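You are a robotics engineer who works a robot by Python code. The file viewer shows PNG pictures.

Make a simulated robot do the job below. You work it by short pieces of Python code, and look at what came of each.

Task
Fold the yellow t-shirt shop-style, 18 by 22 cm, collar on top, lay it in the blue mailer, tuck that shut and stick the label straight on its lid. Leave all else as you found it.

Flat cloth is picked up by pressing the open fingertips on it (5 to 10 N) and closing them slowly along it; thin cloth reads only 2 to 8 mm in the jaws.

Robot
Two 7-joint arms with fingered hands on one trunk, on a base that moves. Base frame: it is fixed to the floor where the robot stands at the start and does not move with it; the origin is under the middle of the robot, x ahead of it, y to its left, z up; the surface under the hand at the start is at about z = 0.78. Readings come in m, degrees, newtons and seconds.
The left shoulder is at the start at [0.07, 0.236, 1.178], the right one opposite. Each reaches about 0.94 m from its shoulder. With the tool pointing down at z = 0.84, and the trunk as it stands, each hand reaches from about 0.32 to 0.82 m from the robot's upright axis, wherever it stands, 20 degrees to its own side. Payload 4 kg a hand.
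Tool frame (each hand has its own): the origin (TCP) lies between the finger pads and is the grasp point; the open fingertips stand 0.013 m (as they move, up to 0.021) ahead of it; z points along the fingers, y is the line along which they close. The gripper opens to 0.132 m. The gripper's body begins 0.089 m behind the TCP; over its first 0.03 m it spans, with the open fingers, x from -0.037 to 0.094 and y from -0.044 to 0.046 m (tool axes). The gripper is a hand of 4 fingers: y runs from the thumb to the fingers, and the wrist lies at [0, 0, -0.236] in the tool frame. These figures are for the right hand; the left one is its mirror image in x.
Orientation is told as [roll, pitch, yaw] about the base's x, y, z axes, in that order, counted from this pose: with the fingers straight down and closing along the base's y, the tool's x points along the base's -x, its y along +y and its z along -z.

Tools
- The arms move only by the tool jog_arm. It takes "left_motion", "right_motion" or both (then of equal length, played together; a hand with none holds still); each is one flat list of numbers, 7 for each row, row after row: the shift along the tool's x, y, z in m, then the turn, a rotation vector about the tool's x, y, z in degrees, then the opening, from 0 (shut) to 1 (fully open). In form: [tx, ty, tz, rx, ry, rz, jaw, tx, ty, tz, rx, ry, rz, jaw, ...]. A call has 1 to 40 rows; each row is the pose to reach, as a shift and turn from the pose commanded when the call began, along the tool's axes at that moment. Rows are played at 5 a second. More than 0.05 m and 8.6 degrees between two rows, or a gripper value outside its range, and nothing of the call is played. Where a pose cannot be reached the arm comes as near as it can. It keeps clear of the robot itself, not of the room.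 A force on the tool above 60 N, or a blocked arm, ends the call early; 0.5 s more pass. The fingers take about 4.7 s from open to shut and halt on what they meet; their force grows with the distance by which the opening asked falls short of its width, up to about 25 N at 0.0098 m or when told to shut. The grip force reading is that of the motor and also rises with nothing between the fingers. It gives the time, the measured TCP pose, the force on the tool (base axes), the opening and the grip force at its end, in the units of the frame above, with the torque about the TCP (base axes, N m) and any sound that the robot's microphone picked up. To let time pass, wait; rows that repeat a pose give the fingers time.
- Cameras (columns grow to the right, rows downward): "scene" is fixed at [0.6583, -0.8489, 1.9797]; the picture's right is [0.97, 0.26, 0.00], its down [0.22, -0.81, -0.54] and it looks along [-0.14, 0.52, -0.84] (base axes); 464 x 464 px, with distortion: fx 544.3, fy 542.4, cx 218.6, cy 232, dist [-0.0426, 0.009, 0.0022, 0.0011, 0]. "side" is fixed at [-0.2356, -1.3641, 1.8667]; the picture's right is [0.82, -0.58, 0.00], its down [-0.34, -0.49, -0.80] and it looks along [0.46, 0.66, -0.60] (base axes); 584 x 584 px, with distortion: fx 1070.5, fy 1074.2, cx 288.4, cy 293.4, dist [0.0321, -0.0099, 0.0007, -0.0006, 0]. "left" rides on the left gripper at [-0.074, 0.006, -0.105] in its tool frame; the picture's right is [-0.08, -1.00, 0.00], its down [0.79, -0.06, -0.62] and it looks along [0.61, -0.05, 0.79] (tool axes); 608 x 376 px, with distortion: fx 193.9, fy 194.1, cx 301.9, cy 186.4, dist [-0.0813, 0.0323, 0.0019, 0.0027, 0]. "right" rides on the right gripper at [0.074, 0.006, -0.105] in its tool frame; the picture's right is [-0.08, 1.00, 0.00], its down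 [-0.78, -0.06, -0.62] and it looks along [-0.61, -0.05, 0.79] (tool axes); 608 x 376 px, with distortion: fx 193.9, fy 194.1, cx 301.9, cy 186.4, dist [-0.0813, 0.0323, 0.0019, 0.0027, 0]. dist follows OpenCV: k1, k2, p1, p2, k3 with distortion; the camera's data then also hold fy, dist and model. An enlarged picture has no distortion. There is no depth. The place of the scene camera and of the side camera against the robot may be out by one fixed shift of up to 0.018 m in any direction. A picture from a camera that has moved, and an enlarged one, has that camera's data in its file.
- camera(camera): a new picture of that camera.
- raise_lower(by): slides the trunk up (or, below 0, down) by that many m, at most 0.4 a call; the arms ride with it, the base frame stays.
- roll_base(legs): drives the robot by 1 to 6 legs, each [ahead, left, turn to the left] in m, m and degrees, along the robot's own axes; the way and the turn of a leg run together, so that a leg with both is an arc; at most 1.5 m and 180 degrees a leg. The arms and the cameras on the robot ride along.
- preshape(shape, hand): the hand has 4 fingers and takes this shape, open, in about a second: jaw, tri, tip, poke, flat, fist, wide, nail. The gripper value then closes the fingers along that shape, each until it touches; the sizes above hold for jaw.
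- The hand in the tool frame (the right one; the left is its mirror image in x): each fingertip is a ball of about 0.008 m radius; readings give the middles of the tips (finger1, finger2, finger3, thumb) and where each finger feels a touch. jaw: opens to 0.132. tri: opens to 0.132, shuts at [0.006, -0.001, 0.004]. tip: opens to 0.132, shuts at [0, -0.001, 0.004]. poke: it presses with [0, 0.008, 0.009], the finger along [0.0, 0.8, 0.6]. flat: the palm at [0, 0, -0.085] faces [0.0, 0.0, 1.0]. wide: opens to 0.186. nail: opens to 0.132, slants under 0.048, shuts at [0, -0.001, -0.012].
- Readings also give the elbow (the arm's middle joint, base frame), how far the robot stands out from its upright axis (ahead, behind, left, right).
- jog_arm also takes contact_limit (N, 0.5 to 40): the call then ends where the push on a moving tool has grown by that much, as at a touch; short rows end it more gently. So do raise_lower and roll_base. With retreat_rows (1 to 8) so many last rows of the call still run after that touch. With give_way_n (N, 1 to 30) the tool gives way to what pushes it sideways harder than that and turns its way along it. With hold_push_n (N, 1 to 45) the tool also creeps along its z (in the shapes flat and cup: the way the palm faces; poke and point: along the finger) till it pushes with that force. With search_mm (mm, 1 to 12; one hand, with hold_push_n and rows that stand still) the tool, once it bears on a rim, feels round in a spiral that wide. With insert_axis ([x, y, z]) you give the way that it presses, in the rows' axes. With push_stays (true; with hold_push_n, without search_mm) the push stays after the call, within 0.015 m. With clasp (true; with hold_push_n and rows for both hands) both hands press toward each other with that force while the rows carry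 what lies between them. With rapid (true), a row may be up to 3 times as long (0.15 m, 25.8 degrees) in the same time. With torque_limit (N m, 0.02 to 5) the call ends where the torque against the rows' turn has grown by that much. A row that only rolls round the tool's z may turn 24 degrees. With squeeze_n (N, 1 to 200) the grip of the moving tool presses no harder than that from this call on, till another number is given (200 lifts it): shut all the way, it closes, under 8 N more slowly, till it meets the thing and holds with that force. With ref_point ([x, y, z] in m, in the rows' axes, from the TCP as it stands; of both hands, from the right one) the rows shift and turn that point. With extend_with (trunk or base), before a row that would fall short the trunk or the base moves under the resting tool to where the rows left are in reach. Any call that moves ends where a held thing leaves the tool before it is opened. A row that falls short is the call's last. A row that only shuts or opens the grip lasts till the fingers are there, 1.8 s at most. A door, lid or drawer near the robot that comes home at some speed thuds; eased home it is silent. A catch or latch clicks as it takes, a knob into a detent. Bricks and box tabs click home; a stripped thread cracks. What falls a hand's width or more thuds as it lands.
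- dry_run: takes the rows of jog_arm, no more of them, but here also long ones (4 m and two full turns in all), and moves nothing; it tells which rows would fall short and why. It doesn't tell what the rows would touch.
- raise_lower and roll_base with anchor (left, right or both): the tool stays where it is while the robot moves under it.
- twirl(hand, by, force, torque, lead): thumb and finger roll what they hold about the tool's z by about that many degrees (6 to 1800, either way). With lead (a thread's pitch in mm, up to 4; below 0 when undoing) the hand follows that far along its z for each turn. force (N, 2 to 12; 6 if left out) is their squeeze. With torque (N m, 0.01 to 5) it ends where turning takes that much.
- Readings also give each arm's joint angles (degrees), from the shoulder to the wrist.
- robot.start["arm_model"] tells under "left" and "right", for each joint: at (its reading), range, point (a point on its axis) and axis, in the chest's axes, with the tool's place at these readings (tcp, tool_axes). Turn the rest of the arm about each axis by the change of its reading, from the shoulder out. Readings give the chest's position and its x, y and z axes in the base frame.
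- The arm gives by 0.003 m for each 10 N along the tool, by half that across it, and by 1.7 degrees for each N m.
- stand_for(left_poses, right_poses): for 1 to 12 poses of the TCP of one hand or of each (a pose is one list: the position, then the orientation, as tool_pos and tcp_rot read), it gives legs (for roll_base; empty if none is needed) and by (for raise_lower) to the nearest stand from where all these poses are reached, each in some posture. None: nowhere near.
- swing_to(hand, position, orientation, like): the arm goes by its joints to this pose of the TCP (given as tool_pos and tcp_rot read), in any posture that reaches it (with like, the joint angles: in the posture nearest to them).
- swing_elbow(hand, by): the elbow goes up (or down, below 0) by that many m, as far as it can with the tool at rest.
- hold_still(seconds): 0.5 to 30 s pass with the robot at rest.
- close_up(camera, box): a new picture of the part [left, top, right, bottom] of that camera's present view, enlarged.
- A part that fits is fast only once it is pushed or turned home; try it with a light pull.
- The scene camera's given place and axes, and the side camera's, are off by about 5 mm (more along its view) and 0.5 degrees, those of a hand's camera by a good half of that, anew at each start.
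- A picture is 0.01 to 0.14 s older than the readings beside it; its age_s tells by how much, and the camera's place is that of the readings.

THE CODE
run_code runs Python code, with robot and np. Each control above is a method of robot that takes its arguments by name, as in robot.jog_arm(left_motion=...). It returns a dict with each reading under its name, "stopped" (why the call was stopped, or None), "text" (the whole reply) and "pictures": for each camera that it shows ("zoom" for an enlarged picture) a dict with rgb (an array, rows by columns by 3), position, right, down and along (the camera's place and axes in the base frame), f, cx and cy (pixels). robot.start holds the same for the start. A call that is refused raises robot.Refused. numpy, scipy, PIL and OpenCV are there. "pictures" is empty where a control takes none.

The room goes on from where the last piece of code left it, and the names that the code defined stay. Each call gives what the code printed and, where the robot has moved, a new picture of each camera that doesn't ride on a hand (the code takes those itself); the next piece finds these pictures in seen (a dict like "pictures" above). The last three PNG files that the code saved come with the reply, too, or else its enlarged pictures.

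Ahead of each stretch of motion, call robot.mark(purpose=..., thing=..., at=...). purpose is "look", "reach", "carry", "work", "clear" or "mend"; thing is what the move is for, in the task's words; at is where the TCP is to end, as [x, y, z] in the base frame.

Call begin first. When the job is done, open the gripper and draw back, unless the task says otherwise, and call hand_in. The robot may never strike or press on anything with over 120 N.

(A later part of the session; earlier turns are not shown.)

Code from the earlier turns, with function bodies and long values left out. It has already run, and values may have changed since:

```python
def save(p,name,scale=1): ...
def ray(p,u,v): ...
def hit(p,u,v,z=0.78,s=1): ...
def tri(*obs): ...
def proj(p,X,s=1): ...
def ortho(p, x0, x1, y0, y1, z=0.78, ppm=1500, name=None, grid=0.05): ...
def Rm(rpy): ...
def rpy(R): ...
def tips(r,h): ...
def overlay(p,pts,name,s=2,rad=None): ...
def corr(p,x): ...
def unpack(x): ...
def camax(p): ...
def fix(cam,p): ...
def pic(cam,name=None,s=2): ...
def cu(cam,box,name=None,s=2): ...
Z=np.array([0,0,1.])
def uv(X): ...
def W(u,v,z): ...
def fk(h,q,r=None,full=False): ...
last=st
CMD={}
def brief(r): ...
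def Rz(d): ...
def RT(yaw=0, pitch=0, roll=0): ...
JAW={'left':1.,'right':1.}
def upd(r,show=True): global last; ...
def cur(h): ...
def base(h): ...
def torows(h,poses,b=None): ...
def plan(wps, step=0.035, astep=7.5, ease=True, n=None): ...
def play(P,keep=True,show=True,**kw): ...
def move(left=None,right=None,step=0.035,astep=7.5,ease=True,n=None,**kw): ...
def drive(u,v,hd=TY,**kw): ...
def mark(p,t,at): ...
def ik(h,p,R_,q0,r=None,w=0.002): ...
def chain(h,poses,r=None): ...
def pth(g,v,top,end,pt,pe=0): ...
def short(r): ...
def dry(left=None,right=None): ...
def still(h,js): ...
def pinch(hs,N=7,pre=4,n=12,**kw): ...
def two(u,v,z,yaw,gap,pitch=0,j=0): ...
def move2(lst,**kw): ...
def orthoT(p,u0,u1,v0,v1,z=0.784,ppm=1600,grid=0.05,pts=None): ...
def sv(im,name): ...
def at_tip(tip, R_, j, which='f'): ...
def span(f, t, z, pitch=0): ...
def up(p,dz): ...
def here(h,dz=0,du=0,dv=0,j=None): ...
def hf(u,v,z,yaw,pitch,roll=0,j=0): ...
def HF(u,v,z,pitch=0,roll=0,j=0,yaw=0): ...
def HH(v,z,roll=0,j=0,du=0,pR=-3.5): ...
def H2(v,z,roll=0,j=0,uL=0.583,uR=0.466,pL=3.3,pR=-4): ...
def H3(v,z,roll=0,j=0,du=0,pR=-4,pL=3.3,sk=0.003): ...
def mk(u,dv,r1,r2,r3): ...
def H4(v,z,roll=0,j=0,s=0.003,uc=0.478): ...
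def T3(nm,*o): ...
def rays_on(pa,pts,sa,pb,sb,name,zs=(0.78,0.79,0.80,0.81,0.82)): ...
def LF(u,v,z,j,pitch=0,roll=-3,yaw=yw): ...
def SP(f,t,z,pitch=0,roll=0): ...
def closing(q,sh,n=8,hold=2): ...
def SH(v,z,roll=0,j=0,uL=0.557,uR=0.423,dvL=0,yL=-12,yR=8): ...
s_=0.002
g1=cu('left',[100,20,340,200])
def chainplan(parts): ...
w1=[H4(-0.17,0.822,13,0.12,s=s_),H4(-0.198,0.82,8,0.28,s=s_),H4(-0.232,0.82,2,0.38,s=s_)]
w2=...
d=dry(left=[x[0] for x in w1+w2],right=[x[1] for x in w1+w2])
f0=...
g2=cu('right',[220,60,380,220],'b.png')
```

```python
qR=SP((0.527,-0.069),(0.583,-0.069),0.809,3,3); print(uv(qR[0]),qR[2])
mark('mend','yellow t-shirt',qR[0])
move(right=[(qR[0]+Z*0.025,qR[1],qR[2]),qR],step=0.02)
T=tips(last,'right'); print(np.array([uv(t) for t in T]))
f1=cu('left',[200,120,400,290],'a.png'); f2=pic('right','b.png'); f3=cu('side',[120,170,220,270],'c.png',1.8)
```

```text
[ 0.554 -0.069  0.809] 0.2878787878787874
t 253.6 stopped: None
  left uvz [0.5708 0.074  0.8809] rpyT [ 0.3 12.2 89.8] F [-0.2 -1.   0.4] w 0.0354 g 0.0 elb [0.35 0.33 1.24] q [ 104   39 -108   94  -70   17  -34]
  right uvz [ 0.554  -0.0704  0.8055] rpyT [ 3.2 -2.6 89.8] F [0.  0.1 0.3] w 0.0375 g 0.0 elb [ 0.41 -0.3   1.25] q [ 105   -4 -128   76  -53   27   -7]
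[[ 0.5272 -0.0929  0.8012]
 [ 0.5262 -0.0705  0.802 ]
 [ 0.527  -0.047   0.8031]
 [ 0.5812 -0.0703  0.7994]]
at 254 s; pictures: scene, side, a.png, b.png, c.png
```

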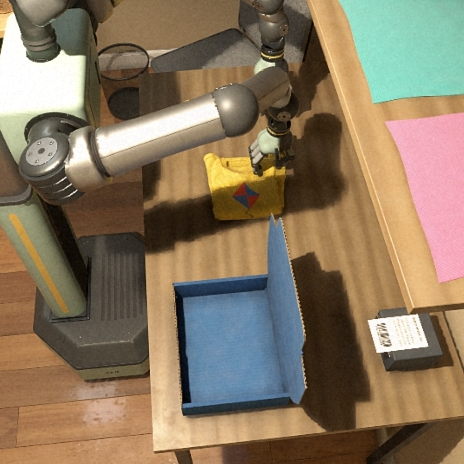

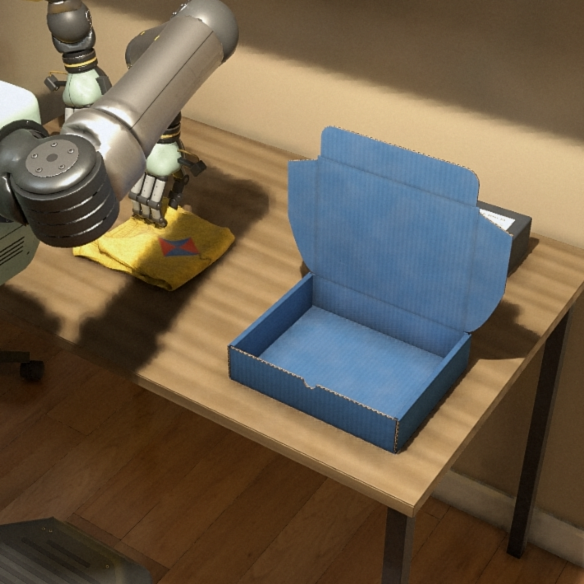

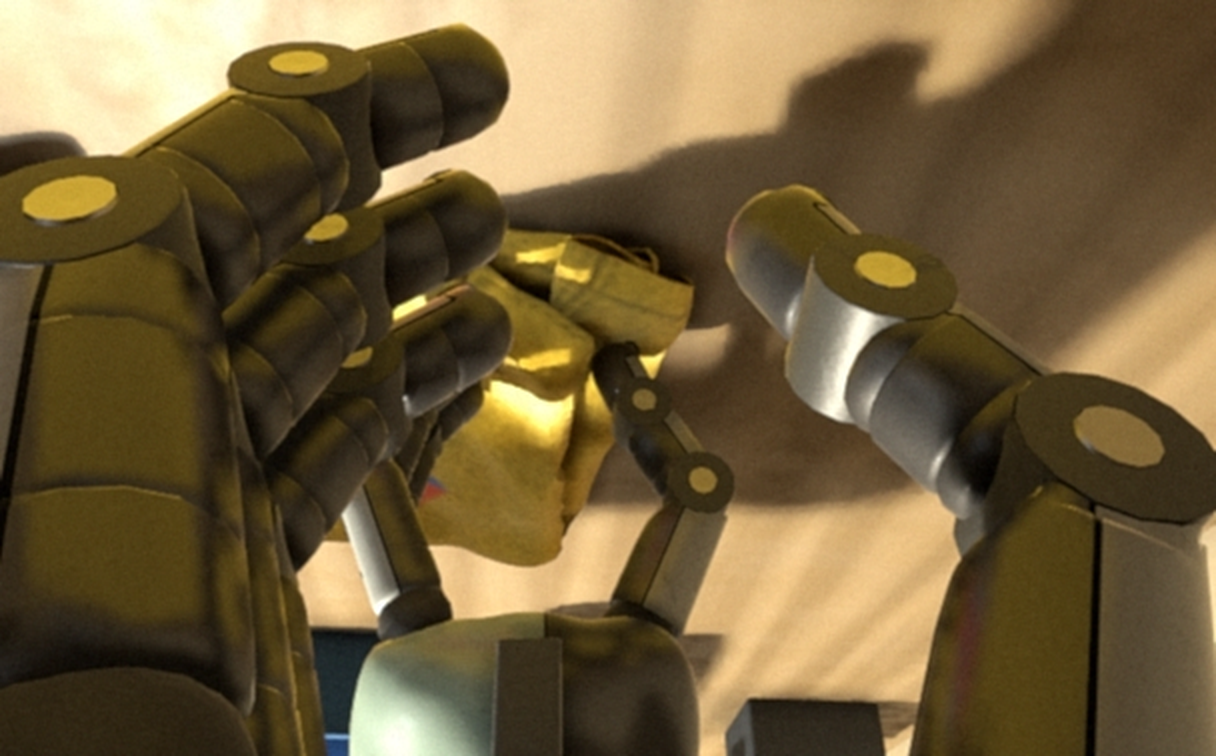

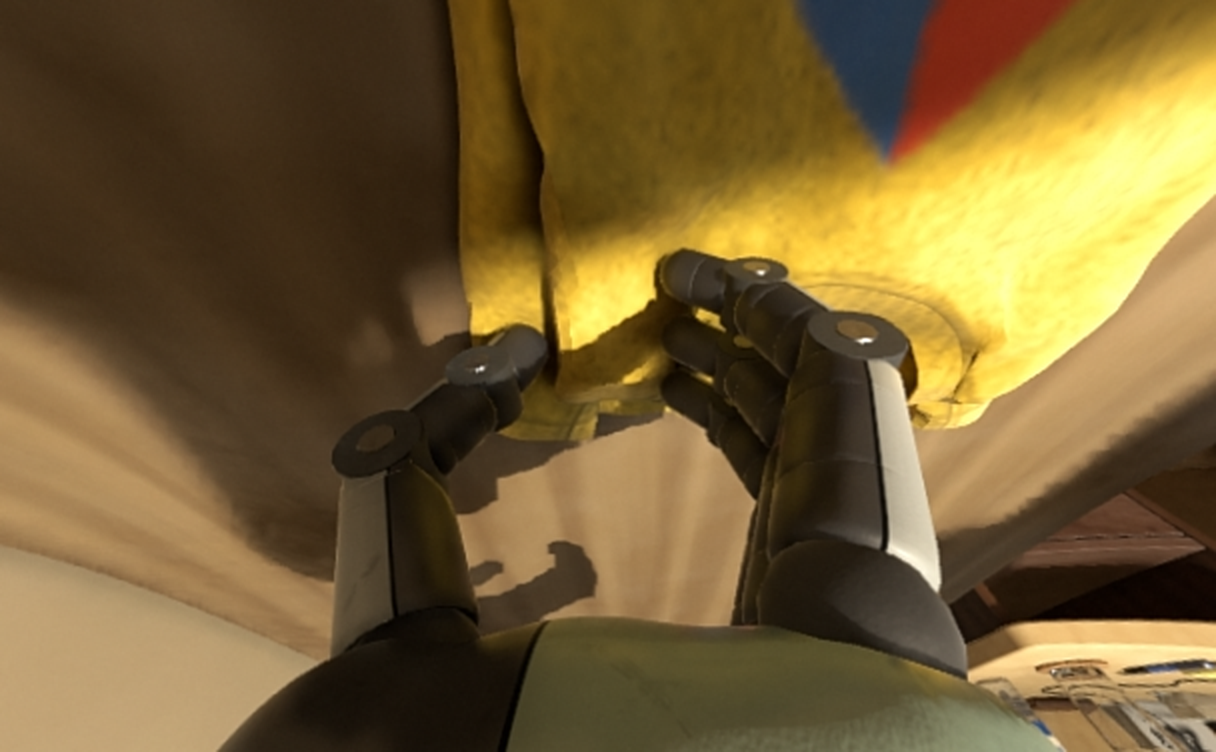

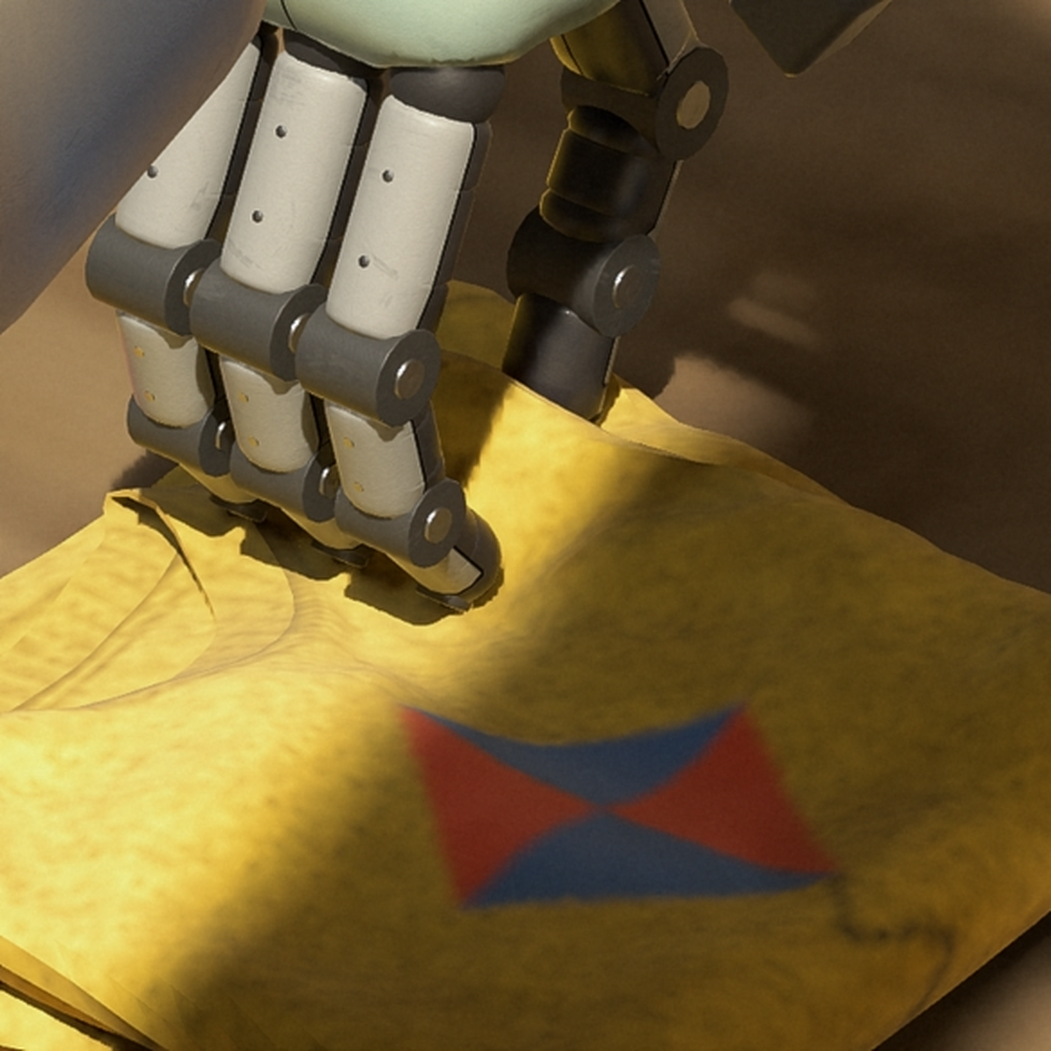

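```python
rows=closing(qR,0.013); rows=[(p-Z*0.0015*min(1,(i+1)/3),R_,j) for i,(p,R_,j) in enumerate(rows)]
play({'right':rows},squeeze_n=9)
print(last['right_fingertips'])
f1=cu('left',[200,120,400,290],'a.png'); f2=pic('right','b.png')
```

```text
t 256.0 stopped: None
  left uvz [0.5706 0.074  0.8811] rpyT [ 0.3 12.2 89.8] F [-0.5 -0.9  0.1] w 0.0354 g 0.0 elb [0.35 0.33 1.24] q [ 104   39 -108   94  -70   17  -34]
  right uvz [ 0.5404 -0.0703  0.8046] rpyT [ 3.2 -2.6 89.8] F [0.1 0.2 0.1] w 0.0097 g 8.6 elb [ 0.41 -0.3   1.25] q [ 106   -2 -127   80  -53   25   -5]
[[0.0227, 0.0098, 0.0041], [0.0, 0.0122, 0.0041], [-0.0225, 0.0089, 0.0041], [0.0005, -0.0095, 0.0011]]
at 257 s; pictures: scene, side, a.png, b.png
```

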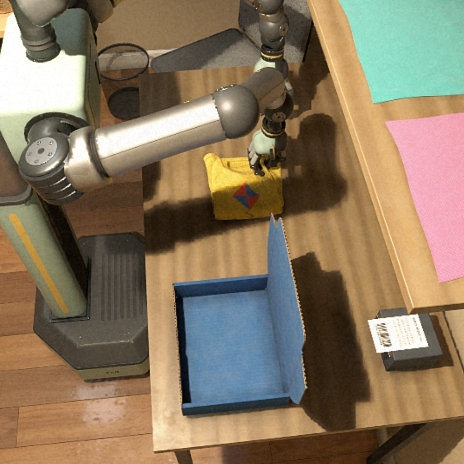

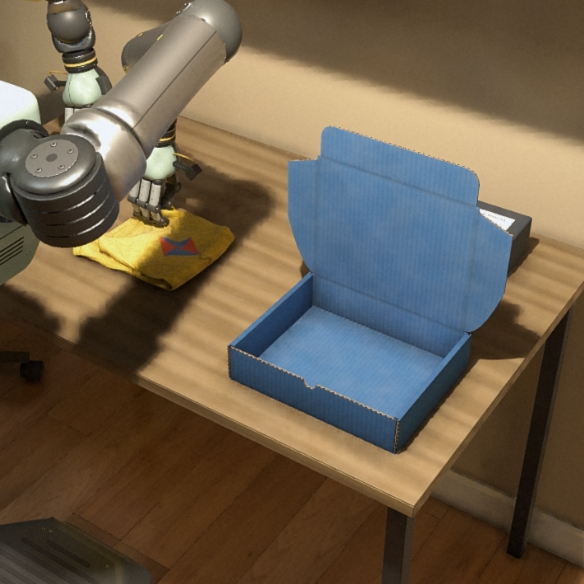

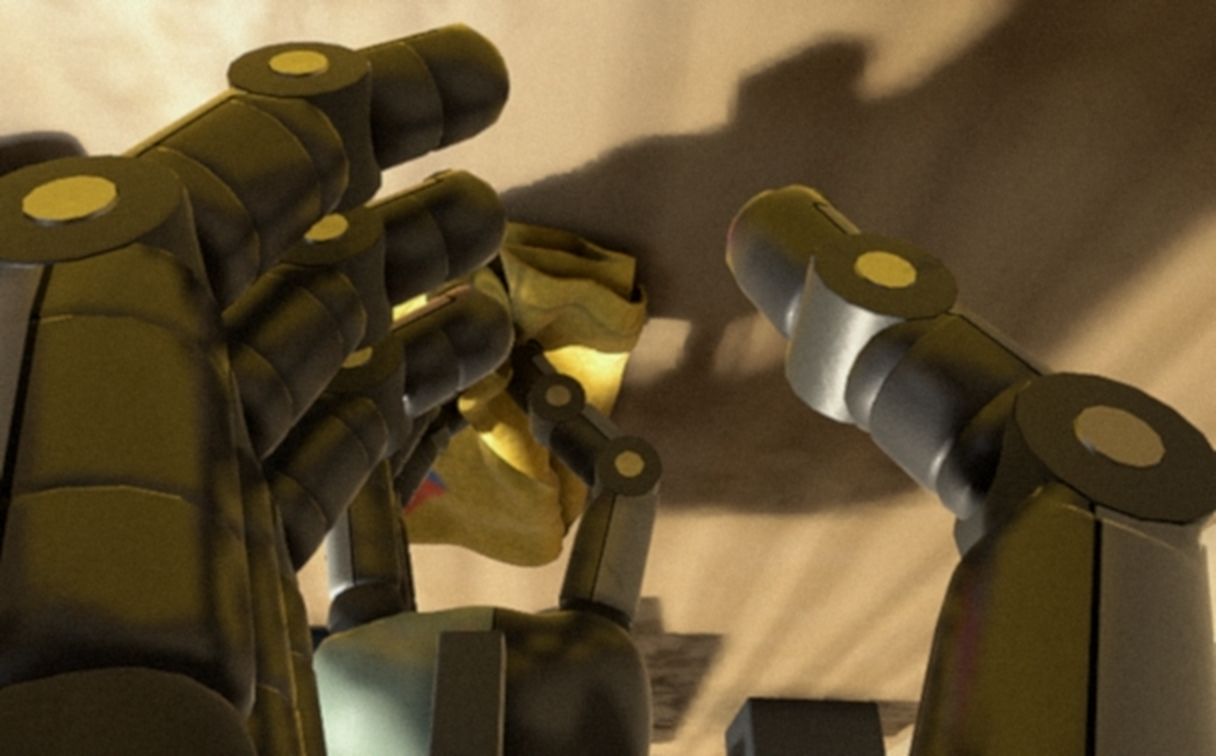

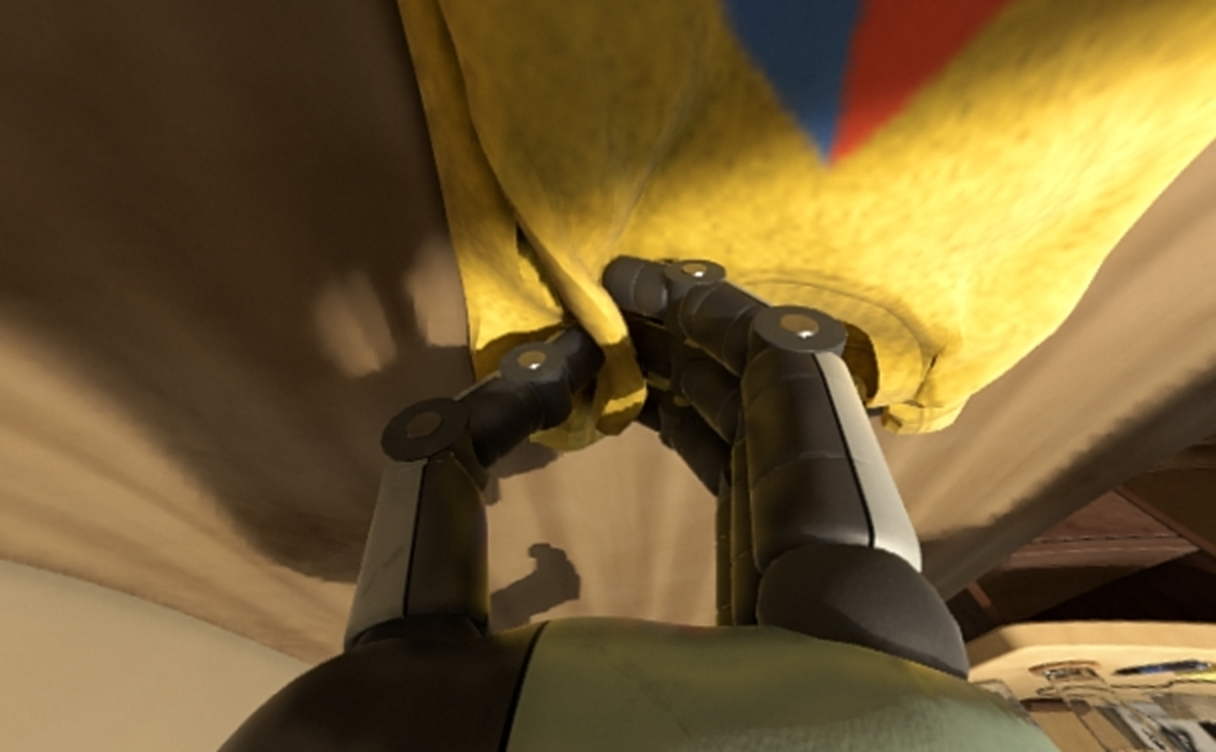

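```python
wp=[HF(0.536,-0.075,0.835,1,8,0,90),HF(0.522,-0.098,0.862,-5,20,0,90),HF(0.51,-0.122,0.874,-8,28,0,90)]
d=dry(right=wp)
if 'every row' in d['text']:
    mark('mend','yellow t-shirt',wp[-1][0])
    move(right=wp,step=0.016)
    f1=cu('left',[200,120,400,290],'a.png'); f2=pic('right','b.png'); f3=cu('side',[60,160,240,300],'c.png',1.8)
```

```text
every row is in reach
t 259.0 stopped: None
  left uvz [0.5706 0.0735 0.881 ] rpyT [ 0.3 12.2 89.8] F [-0.6 -1.   0. ] w 0.0354 g 0.1 elb [0.35 0.32 1.24] q [ 104   39 -108   93  -69   17  -34]
  right uvz [ 0.5102 -0.1238  0.8712] rpyT [ -7.8 -27.8  89.7] F [-0.9  1.4  0. ] w 0.0032 g 9.5 elb [ 0.36 -0.51  1.27] q [ 110   32 -122  115  -35    3   -6]
at 259 s; pictures: scene, side, a.png, b.png, c.png
```

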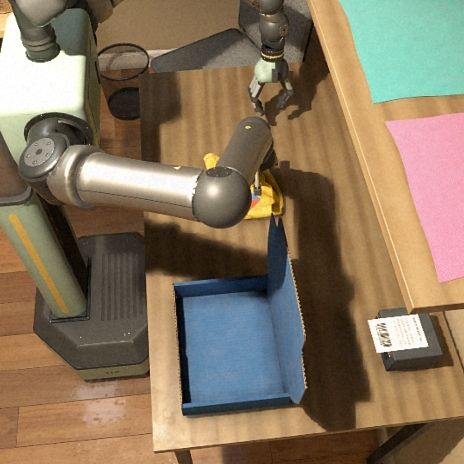

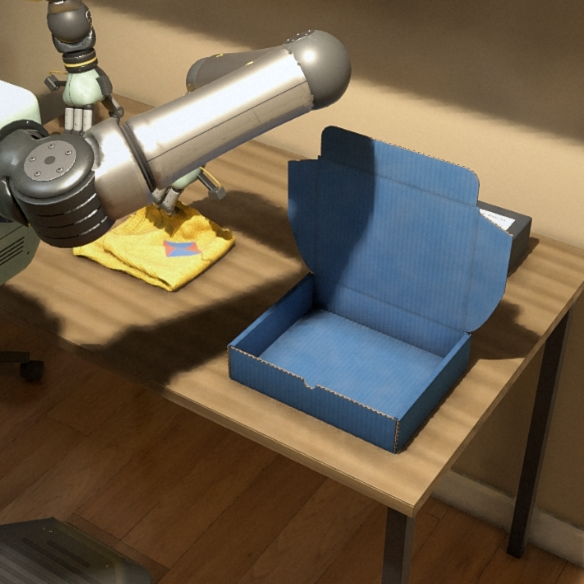

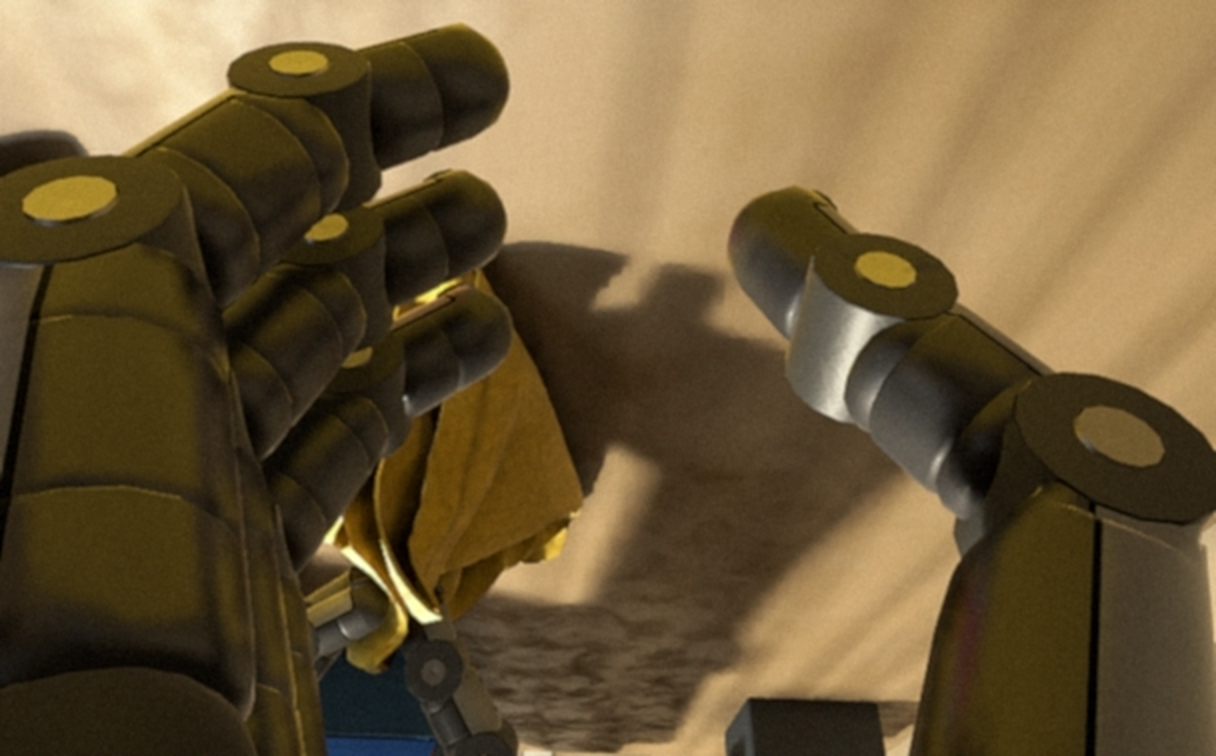

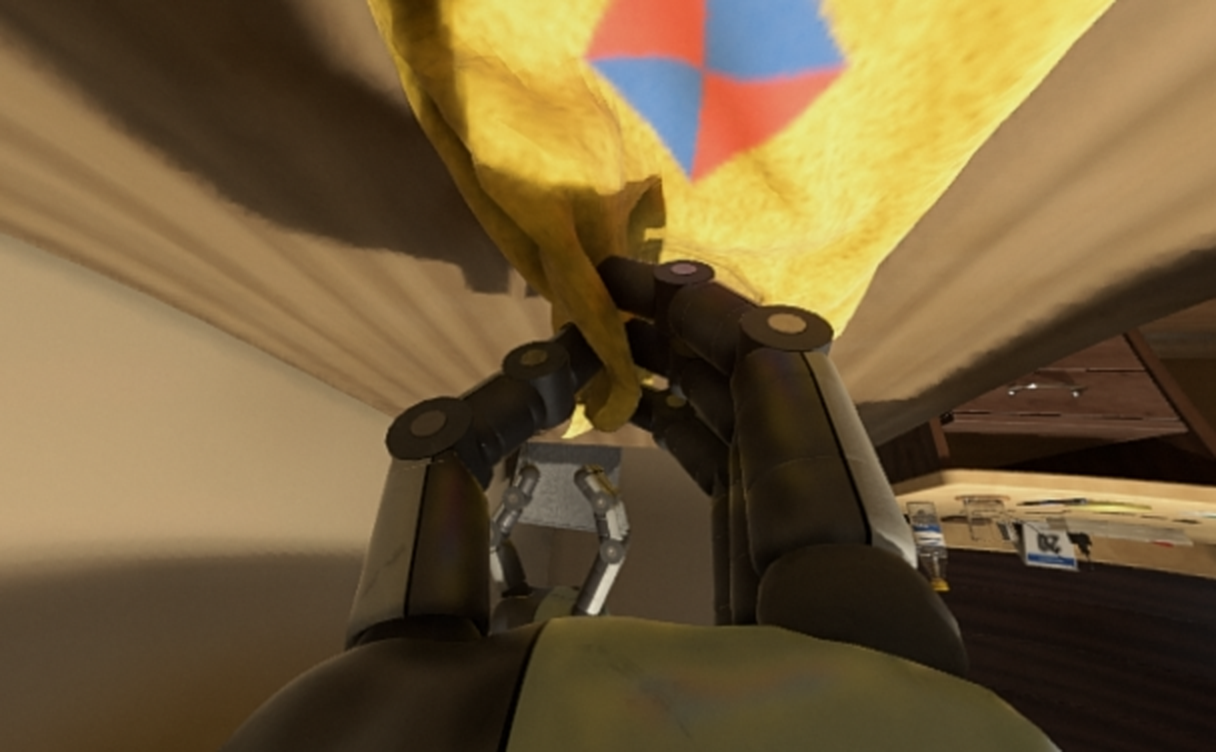

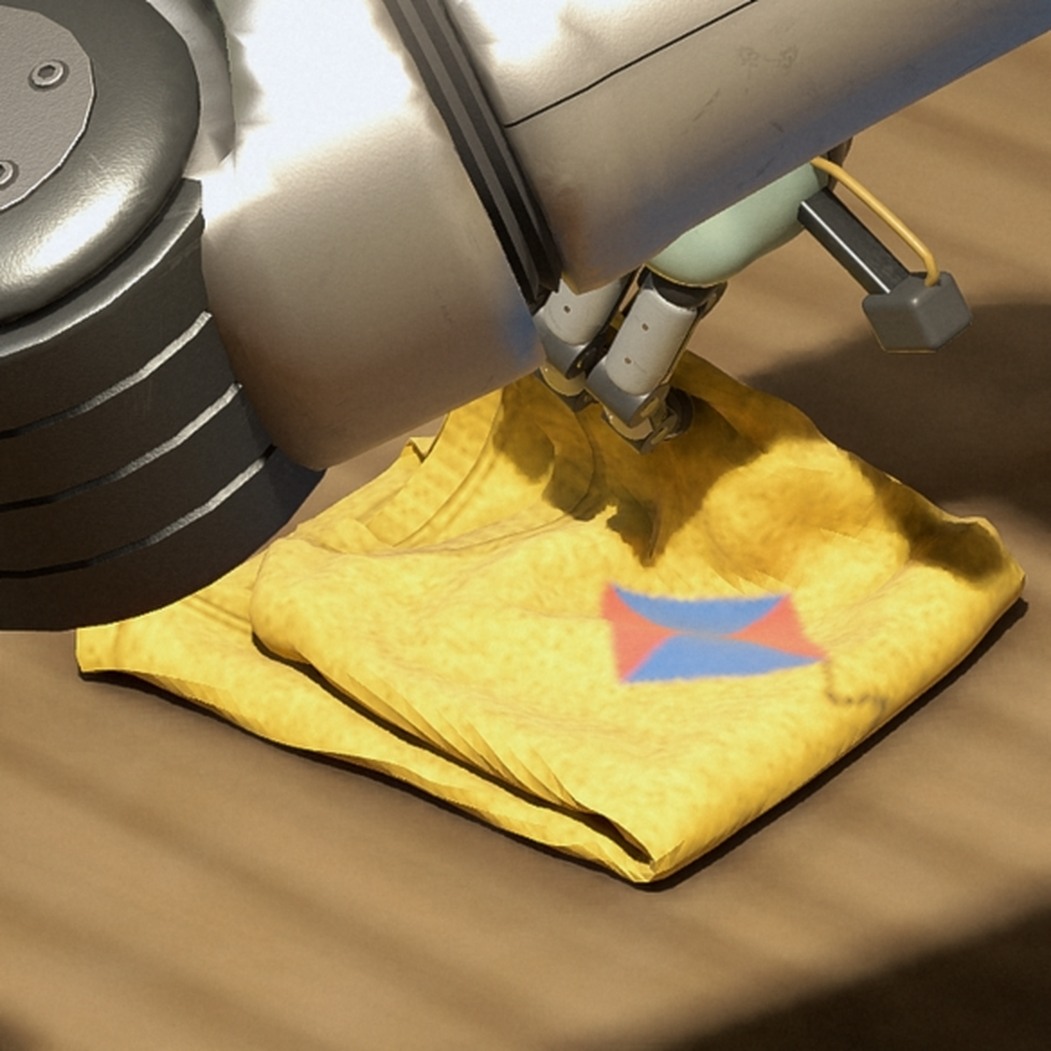

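```python
wp=[HF(0.502,-0.098,0.852,-4,18,0,90),HF(0.498,-0.074,0.825,2,6,0,90),HF(0.499,-0.069,0.811,3,3,0,90)]
d=dry(right=wp)
if 'every row' in d['text']:
    mark('mend','yellow t-shirt',wp[-1][0])
    move(right=wp,step=0.014)
    f1=cu('left',[200,120,400,290],'a.png'); f2=pic('right','b.png'); f0=cu('scene',[195,125,305,235],'c.png')
```

```text
every row is in reach
t 261.2 stopped: None
  left uvz [0.5708 0.0743 0.8812] rpyT [ 0.2 12.2 89.8] F [-0.3 -0.8  0.1] w 0.0354 g 0.1 elb [0.35 0.32 1.24] q [ 104   39 -108   94  -70   17  -34]
  right uvz [ 0.4988 -0.0704  0.8082] rpyT [ 2.9 -2.8 89.8] F [-0.1  0.3  1.1] w 0.0035 g 9.3 elb [ 0.41 -0.32  1.26] q [ 106    1 -123   90  -54   19    0]
at 261 s; pictures: scene, side, a.png, b.png, c.png
```

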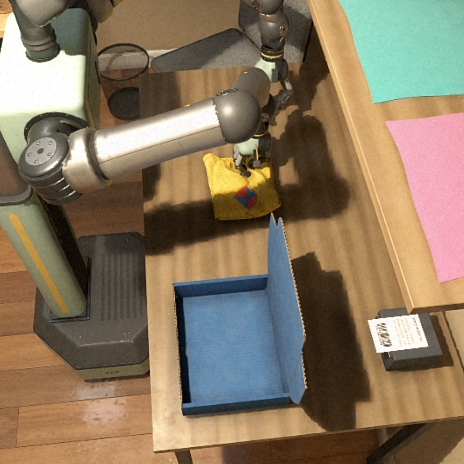

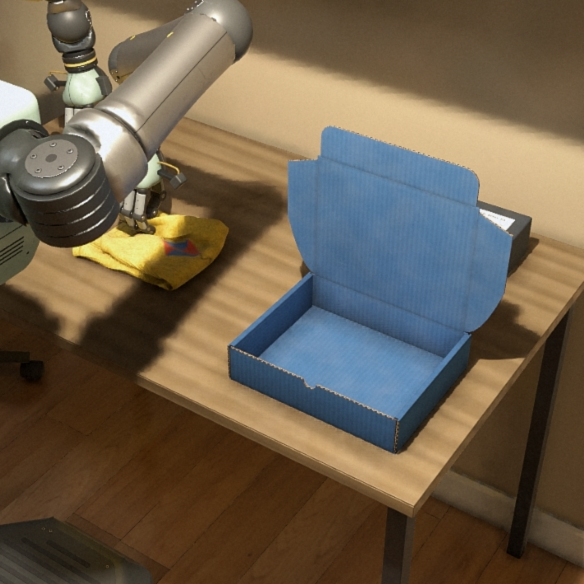

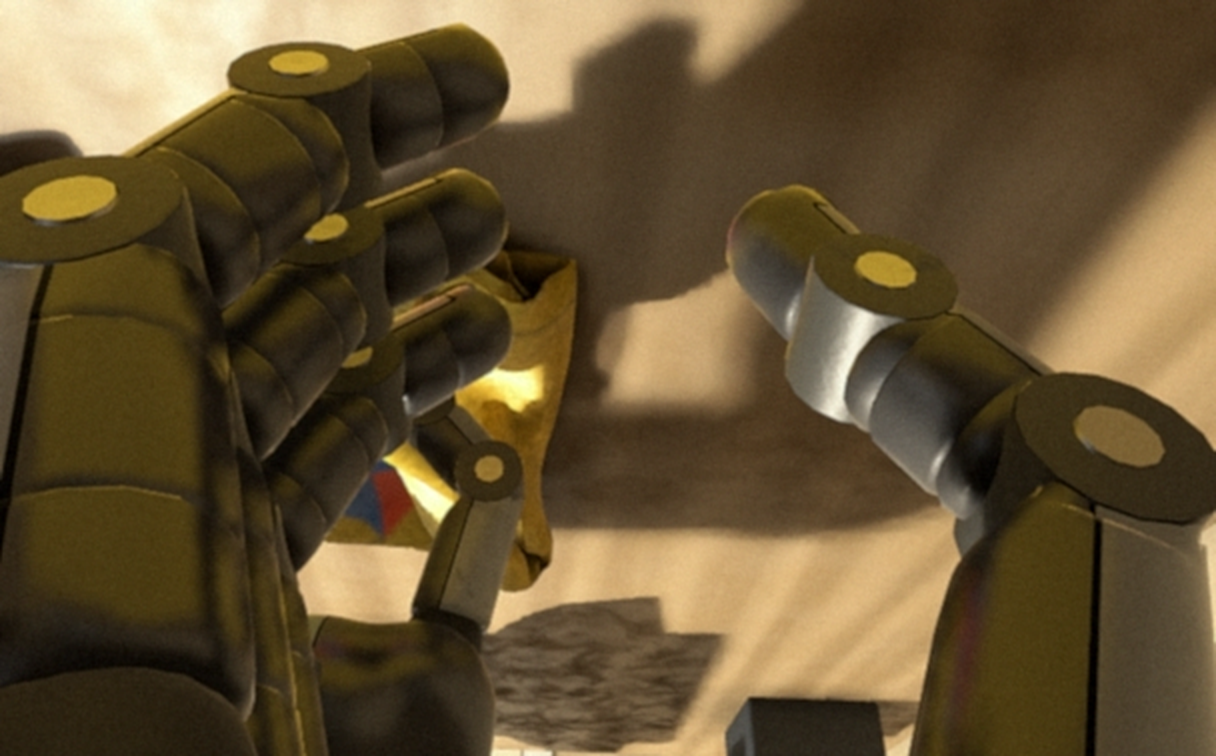

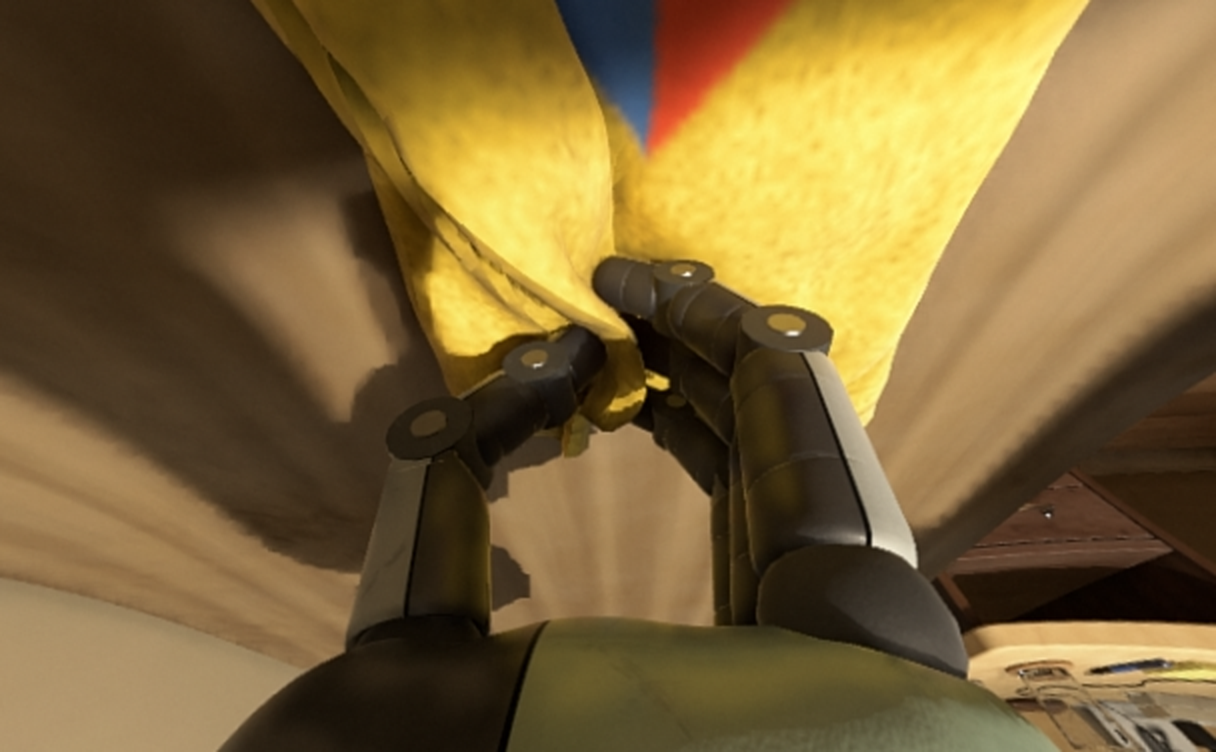

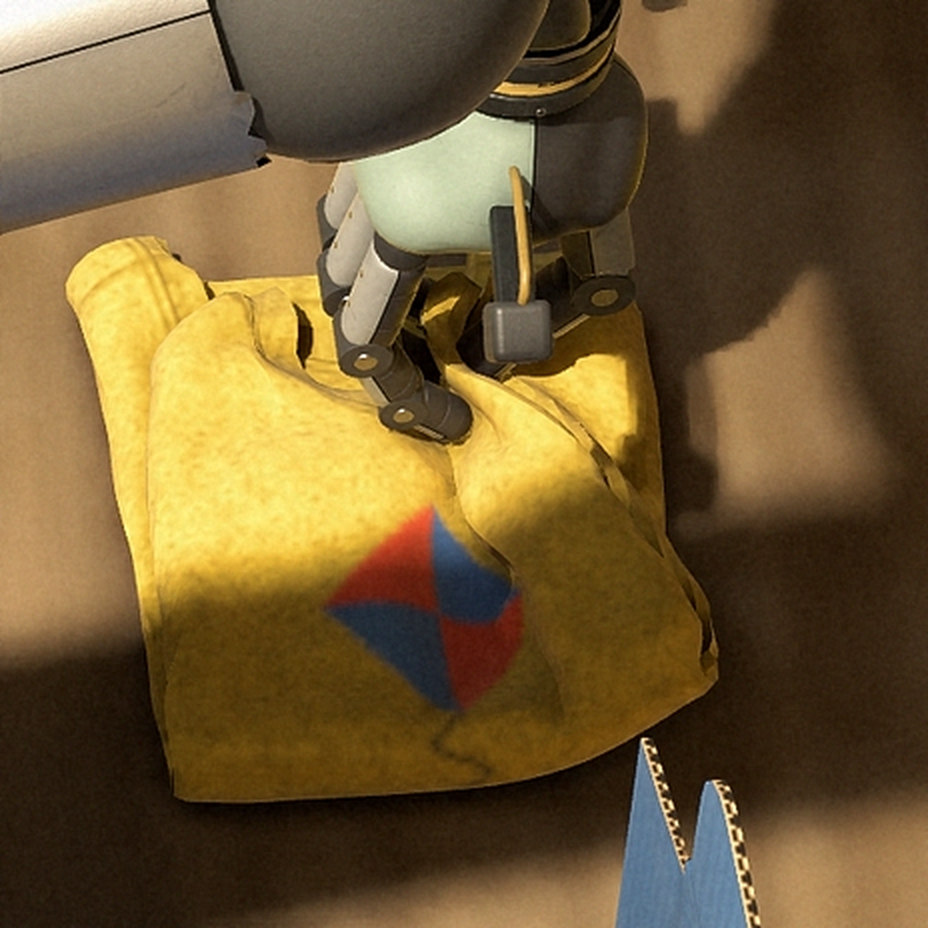

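```python
wp=[HF(0.51,-0.071,0.826,3,3,0,90),HF(0.527,-0.072,0.829,4,3,0,90),HF(0.541,-0.072,0.819,5,3,0,90)]
mark('mend','yellow t-shirt',wp[-1][0])
move(right=wp,step=0.012)
f1=cu('left',[200,120,400,290],'a.png'); f2=pic('right','b.png'); f0=cu('scene',[195,125,305,235],'c.png')
```

```text
t 263.2 stopped: None
  left uvz [0.5709 0.074  0.8812] rpyT [ 0.3 12.2 89.8] F [-0.1 -0.9  0. ] w 0.0354 g 0.0 elb [0.35 0.33 1.24] q [ 104   39 -108   94  -69   17  -34]
  right uvz [ 0.5411 -0.0733  0.8155] rpyT [ 5.  -2.7 89.9] F [-0.3  0.2 -0.3] w 0.0035 g 9.3 elb [ 0.41 -0.3   1.26] q [ 106   -2 -127   79  -53   28   -6]
at 263 s; pictures: scene, side, a.png, b.png, c.png
```

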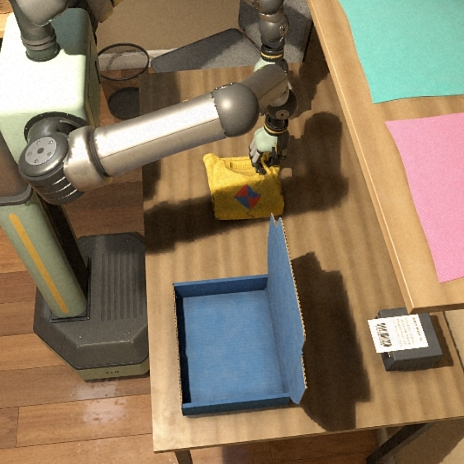

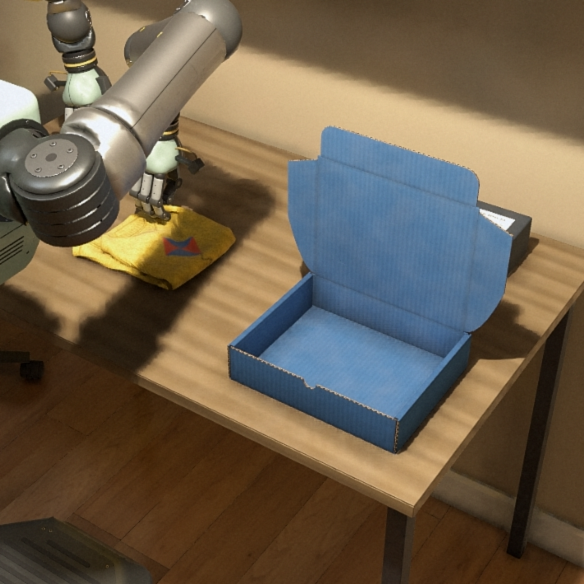

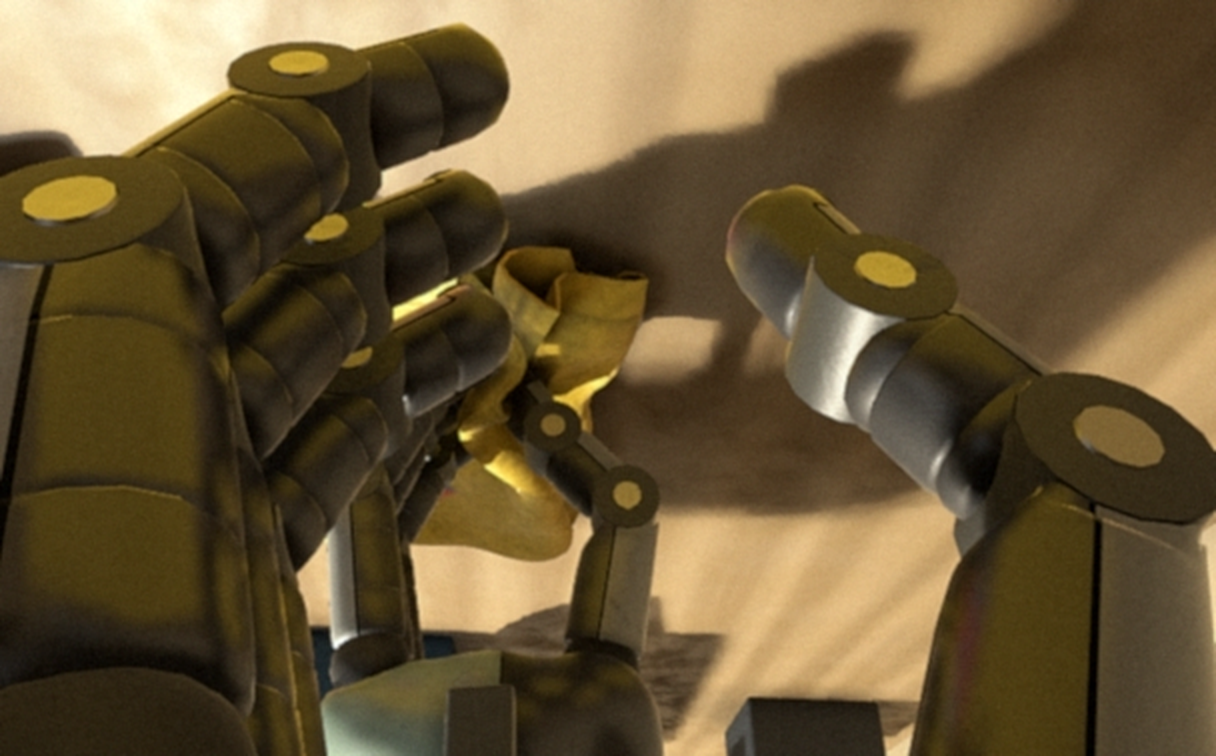

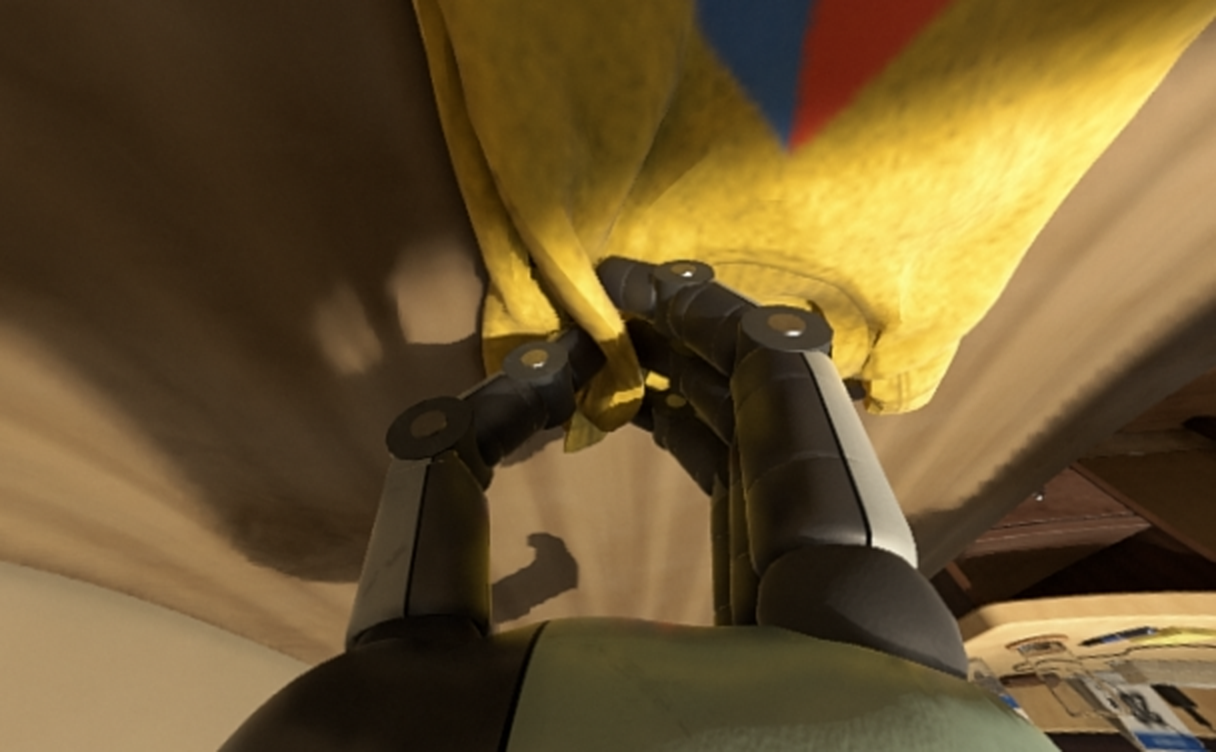

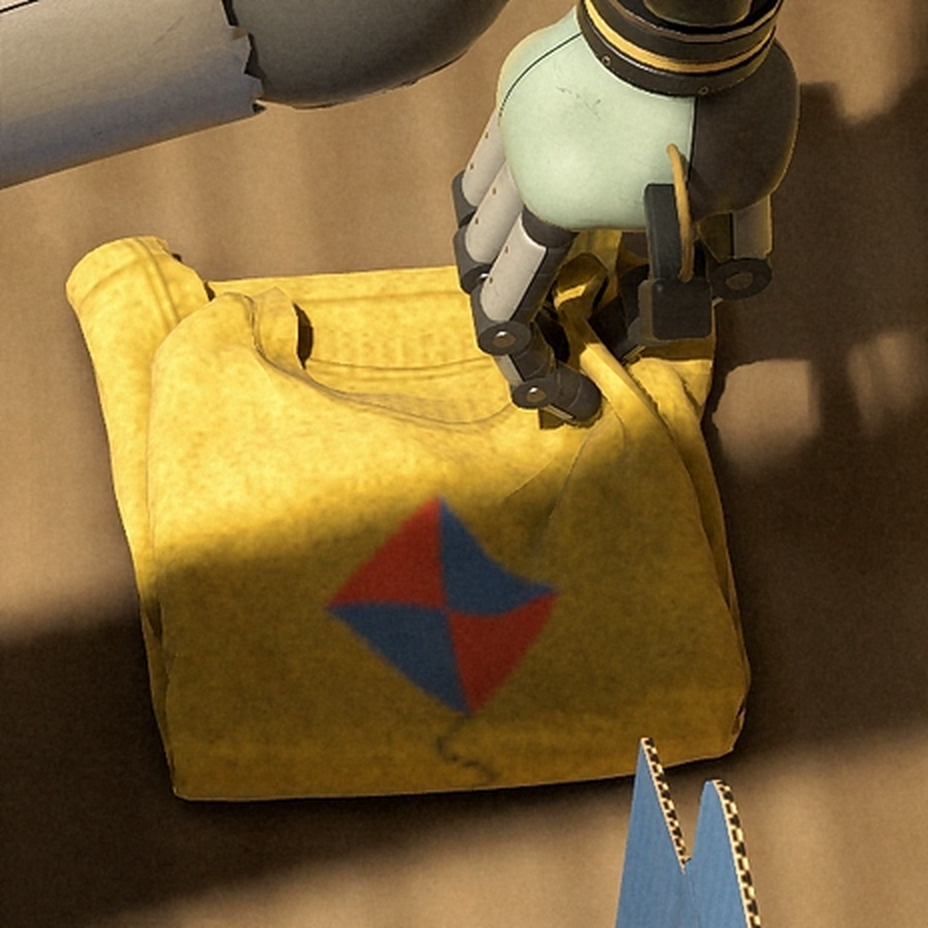

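```python
L0=(base('left')[0],base('left')[1],JAW['left'])
w1=[(L0,HF(0.55,-0.072,0.821,5,3,0.1,90)),(L0,HF(0.572,-0.072,0.822,3,3,0.22,90)),(L0,HF(0.598,-0.072,0.826,1,3,0.3,90))]
w2=[(HF(0.575,0.075,0.885,0,-12,0.27,80),HF(0.59,-0.078,0.865,0,4,0.32,85)),(HF(0.58,0.06,0.885,2,-12,0.32,45),HF(0.49,-0.085,0.88,-2,0,0.36,45)),(HF(0.57,0.0,0.87,3,-14,0.38,8),HF(0.41,-0.065,0.87,-3,-10,0.38,8)),(HF(0.565,-0.05,0.85,3,-18,0.38,0),HF(0.395,-0.05,0.85,-3,-18,0.38,0))]
d=dry(left=[x[0] for x in w1+w2],right=[x[1] for x in w1+w2])
if 'every row' in d['text']:
    mark('mend','yellow t-shirt',w2[-1][1][0])
    play(chainplan([(w1,0.012,False),(w2,0.035,True)]))
    f1=pic('left'); f2=pic('right'); f0=cu('scene',[195,125,305,235],'b.png'); f3=cu('side',[50,160,240,310],'c.png',1.8)
    T=np.vstack([tips(last,'left'),tips(last,'right')]); print(np.array([uv(t) for t in T]))
    sv(np.vstack([orthoT(f1,0.48,0.62,-0.16,0.03,z=0.795,ppm=4200,pts=T),orthoT(f2,0.34,0.48,-0.16,0.03,z=0.795,ppm=4200,pts=T)]),'a.png')
```

```text
every row is in reach
t 267.9 stopped: None
  left uvz [ 0.5654 -0.0515  0.8461] rpyT [-18.3   3.2  -1.2] F [-0.5 -1.3  0.2] w 0.0508 g 0.0 elb [0.39 0.25 1.24] q [ 103   25 -117   90  -52   22 -111]
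  right uvz [ 0.3943 -0.0511  0.8471] rpyT [-18.2  -2.7   0.8] F [ 0.8 -0.6  0.5] w 0.0483 g 0.0 elb [ 0.37 -0.2   1.3 ] q [ 114  -19 -117   96  -71   23  109]
[[ 0.5886 -0.0223  0.8293]
 [ 0.5655 -0.0218  0.8307]
 [ 0.5424 -0.0214  0.8324]
 [ 0.565  -0.0857  0.8546]
 [ 0.3716 -0.0219  0.8312]
 [ 0.3945 -0.0225  0.8322]
 [ 0.4178 -0.0227  0.8326]
 [ 0.3936 -0.0849  0.8535]]
at 268 s; pictures: scene, side, b.png, c.png, a.png
```

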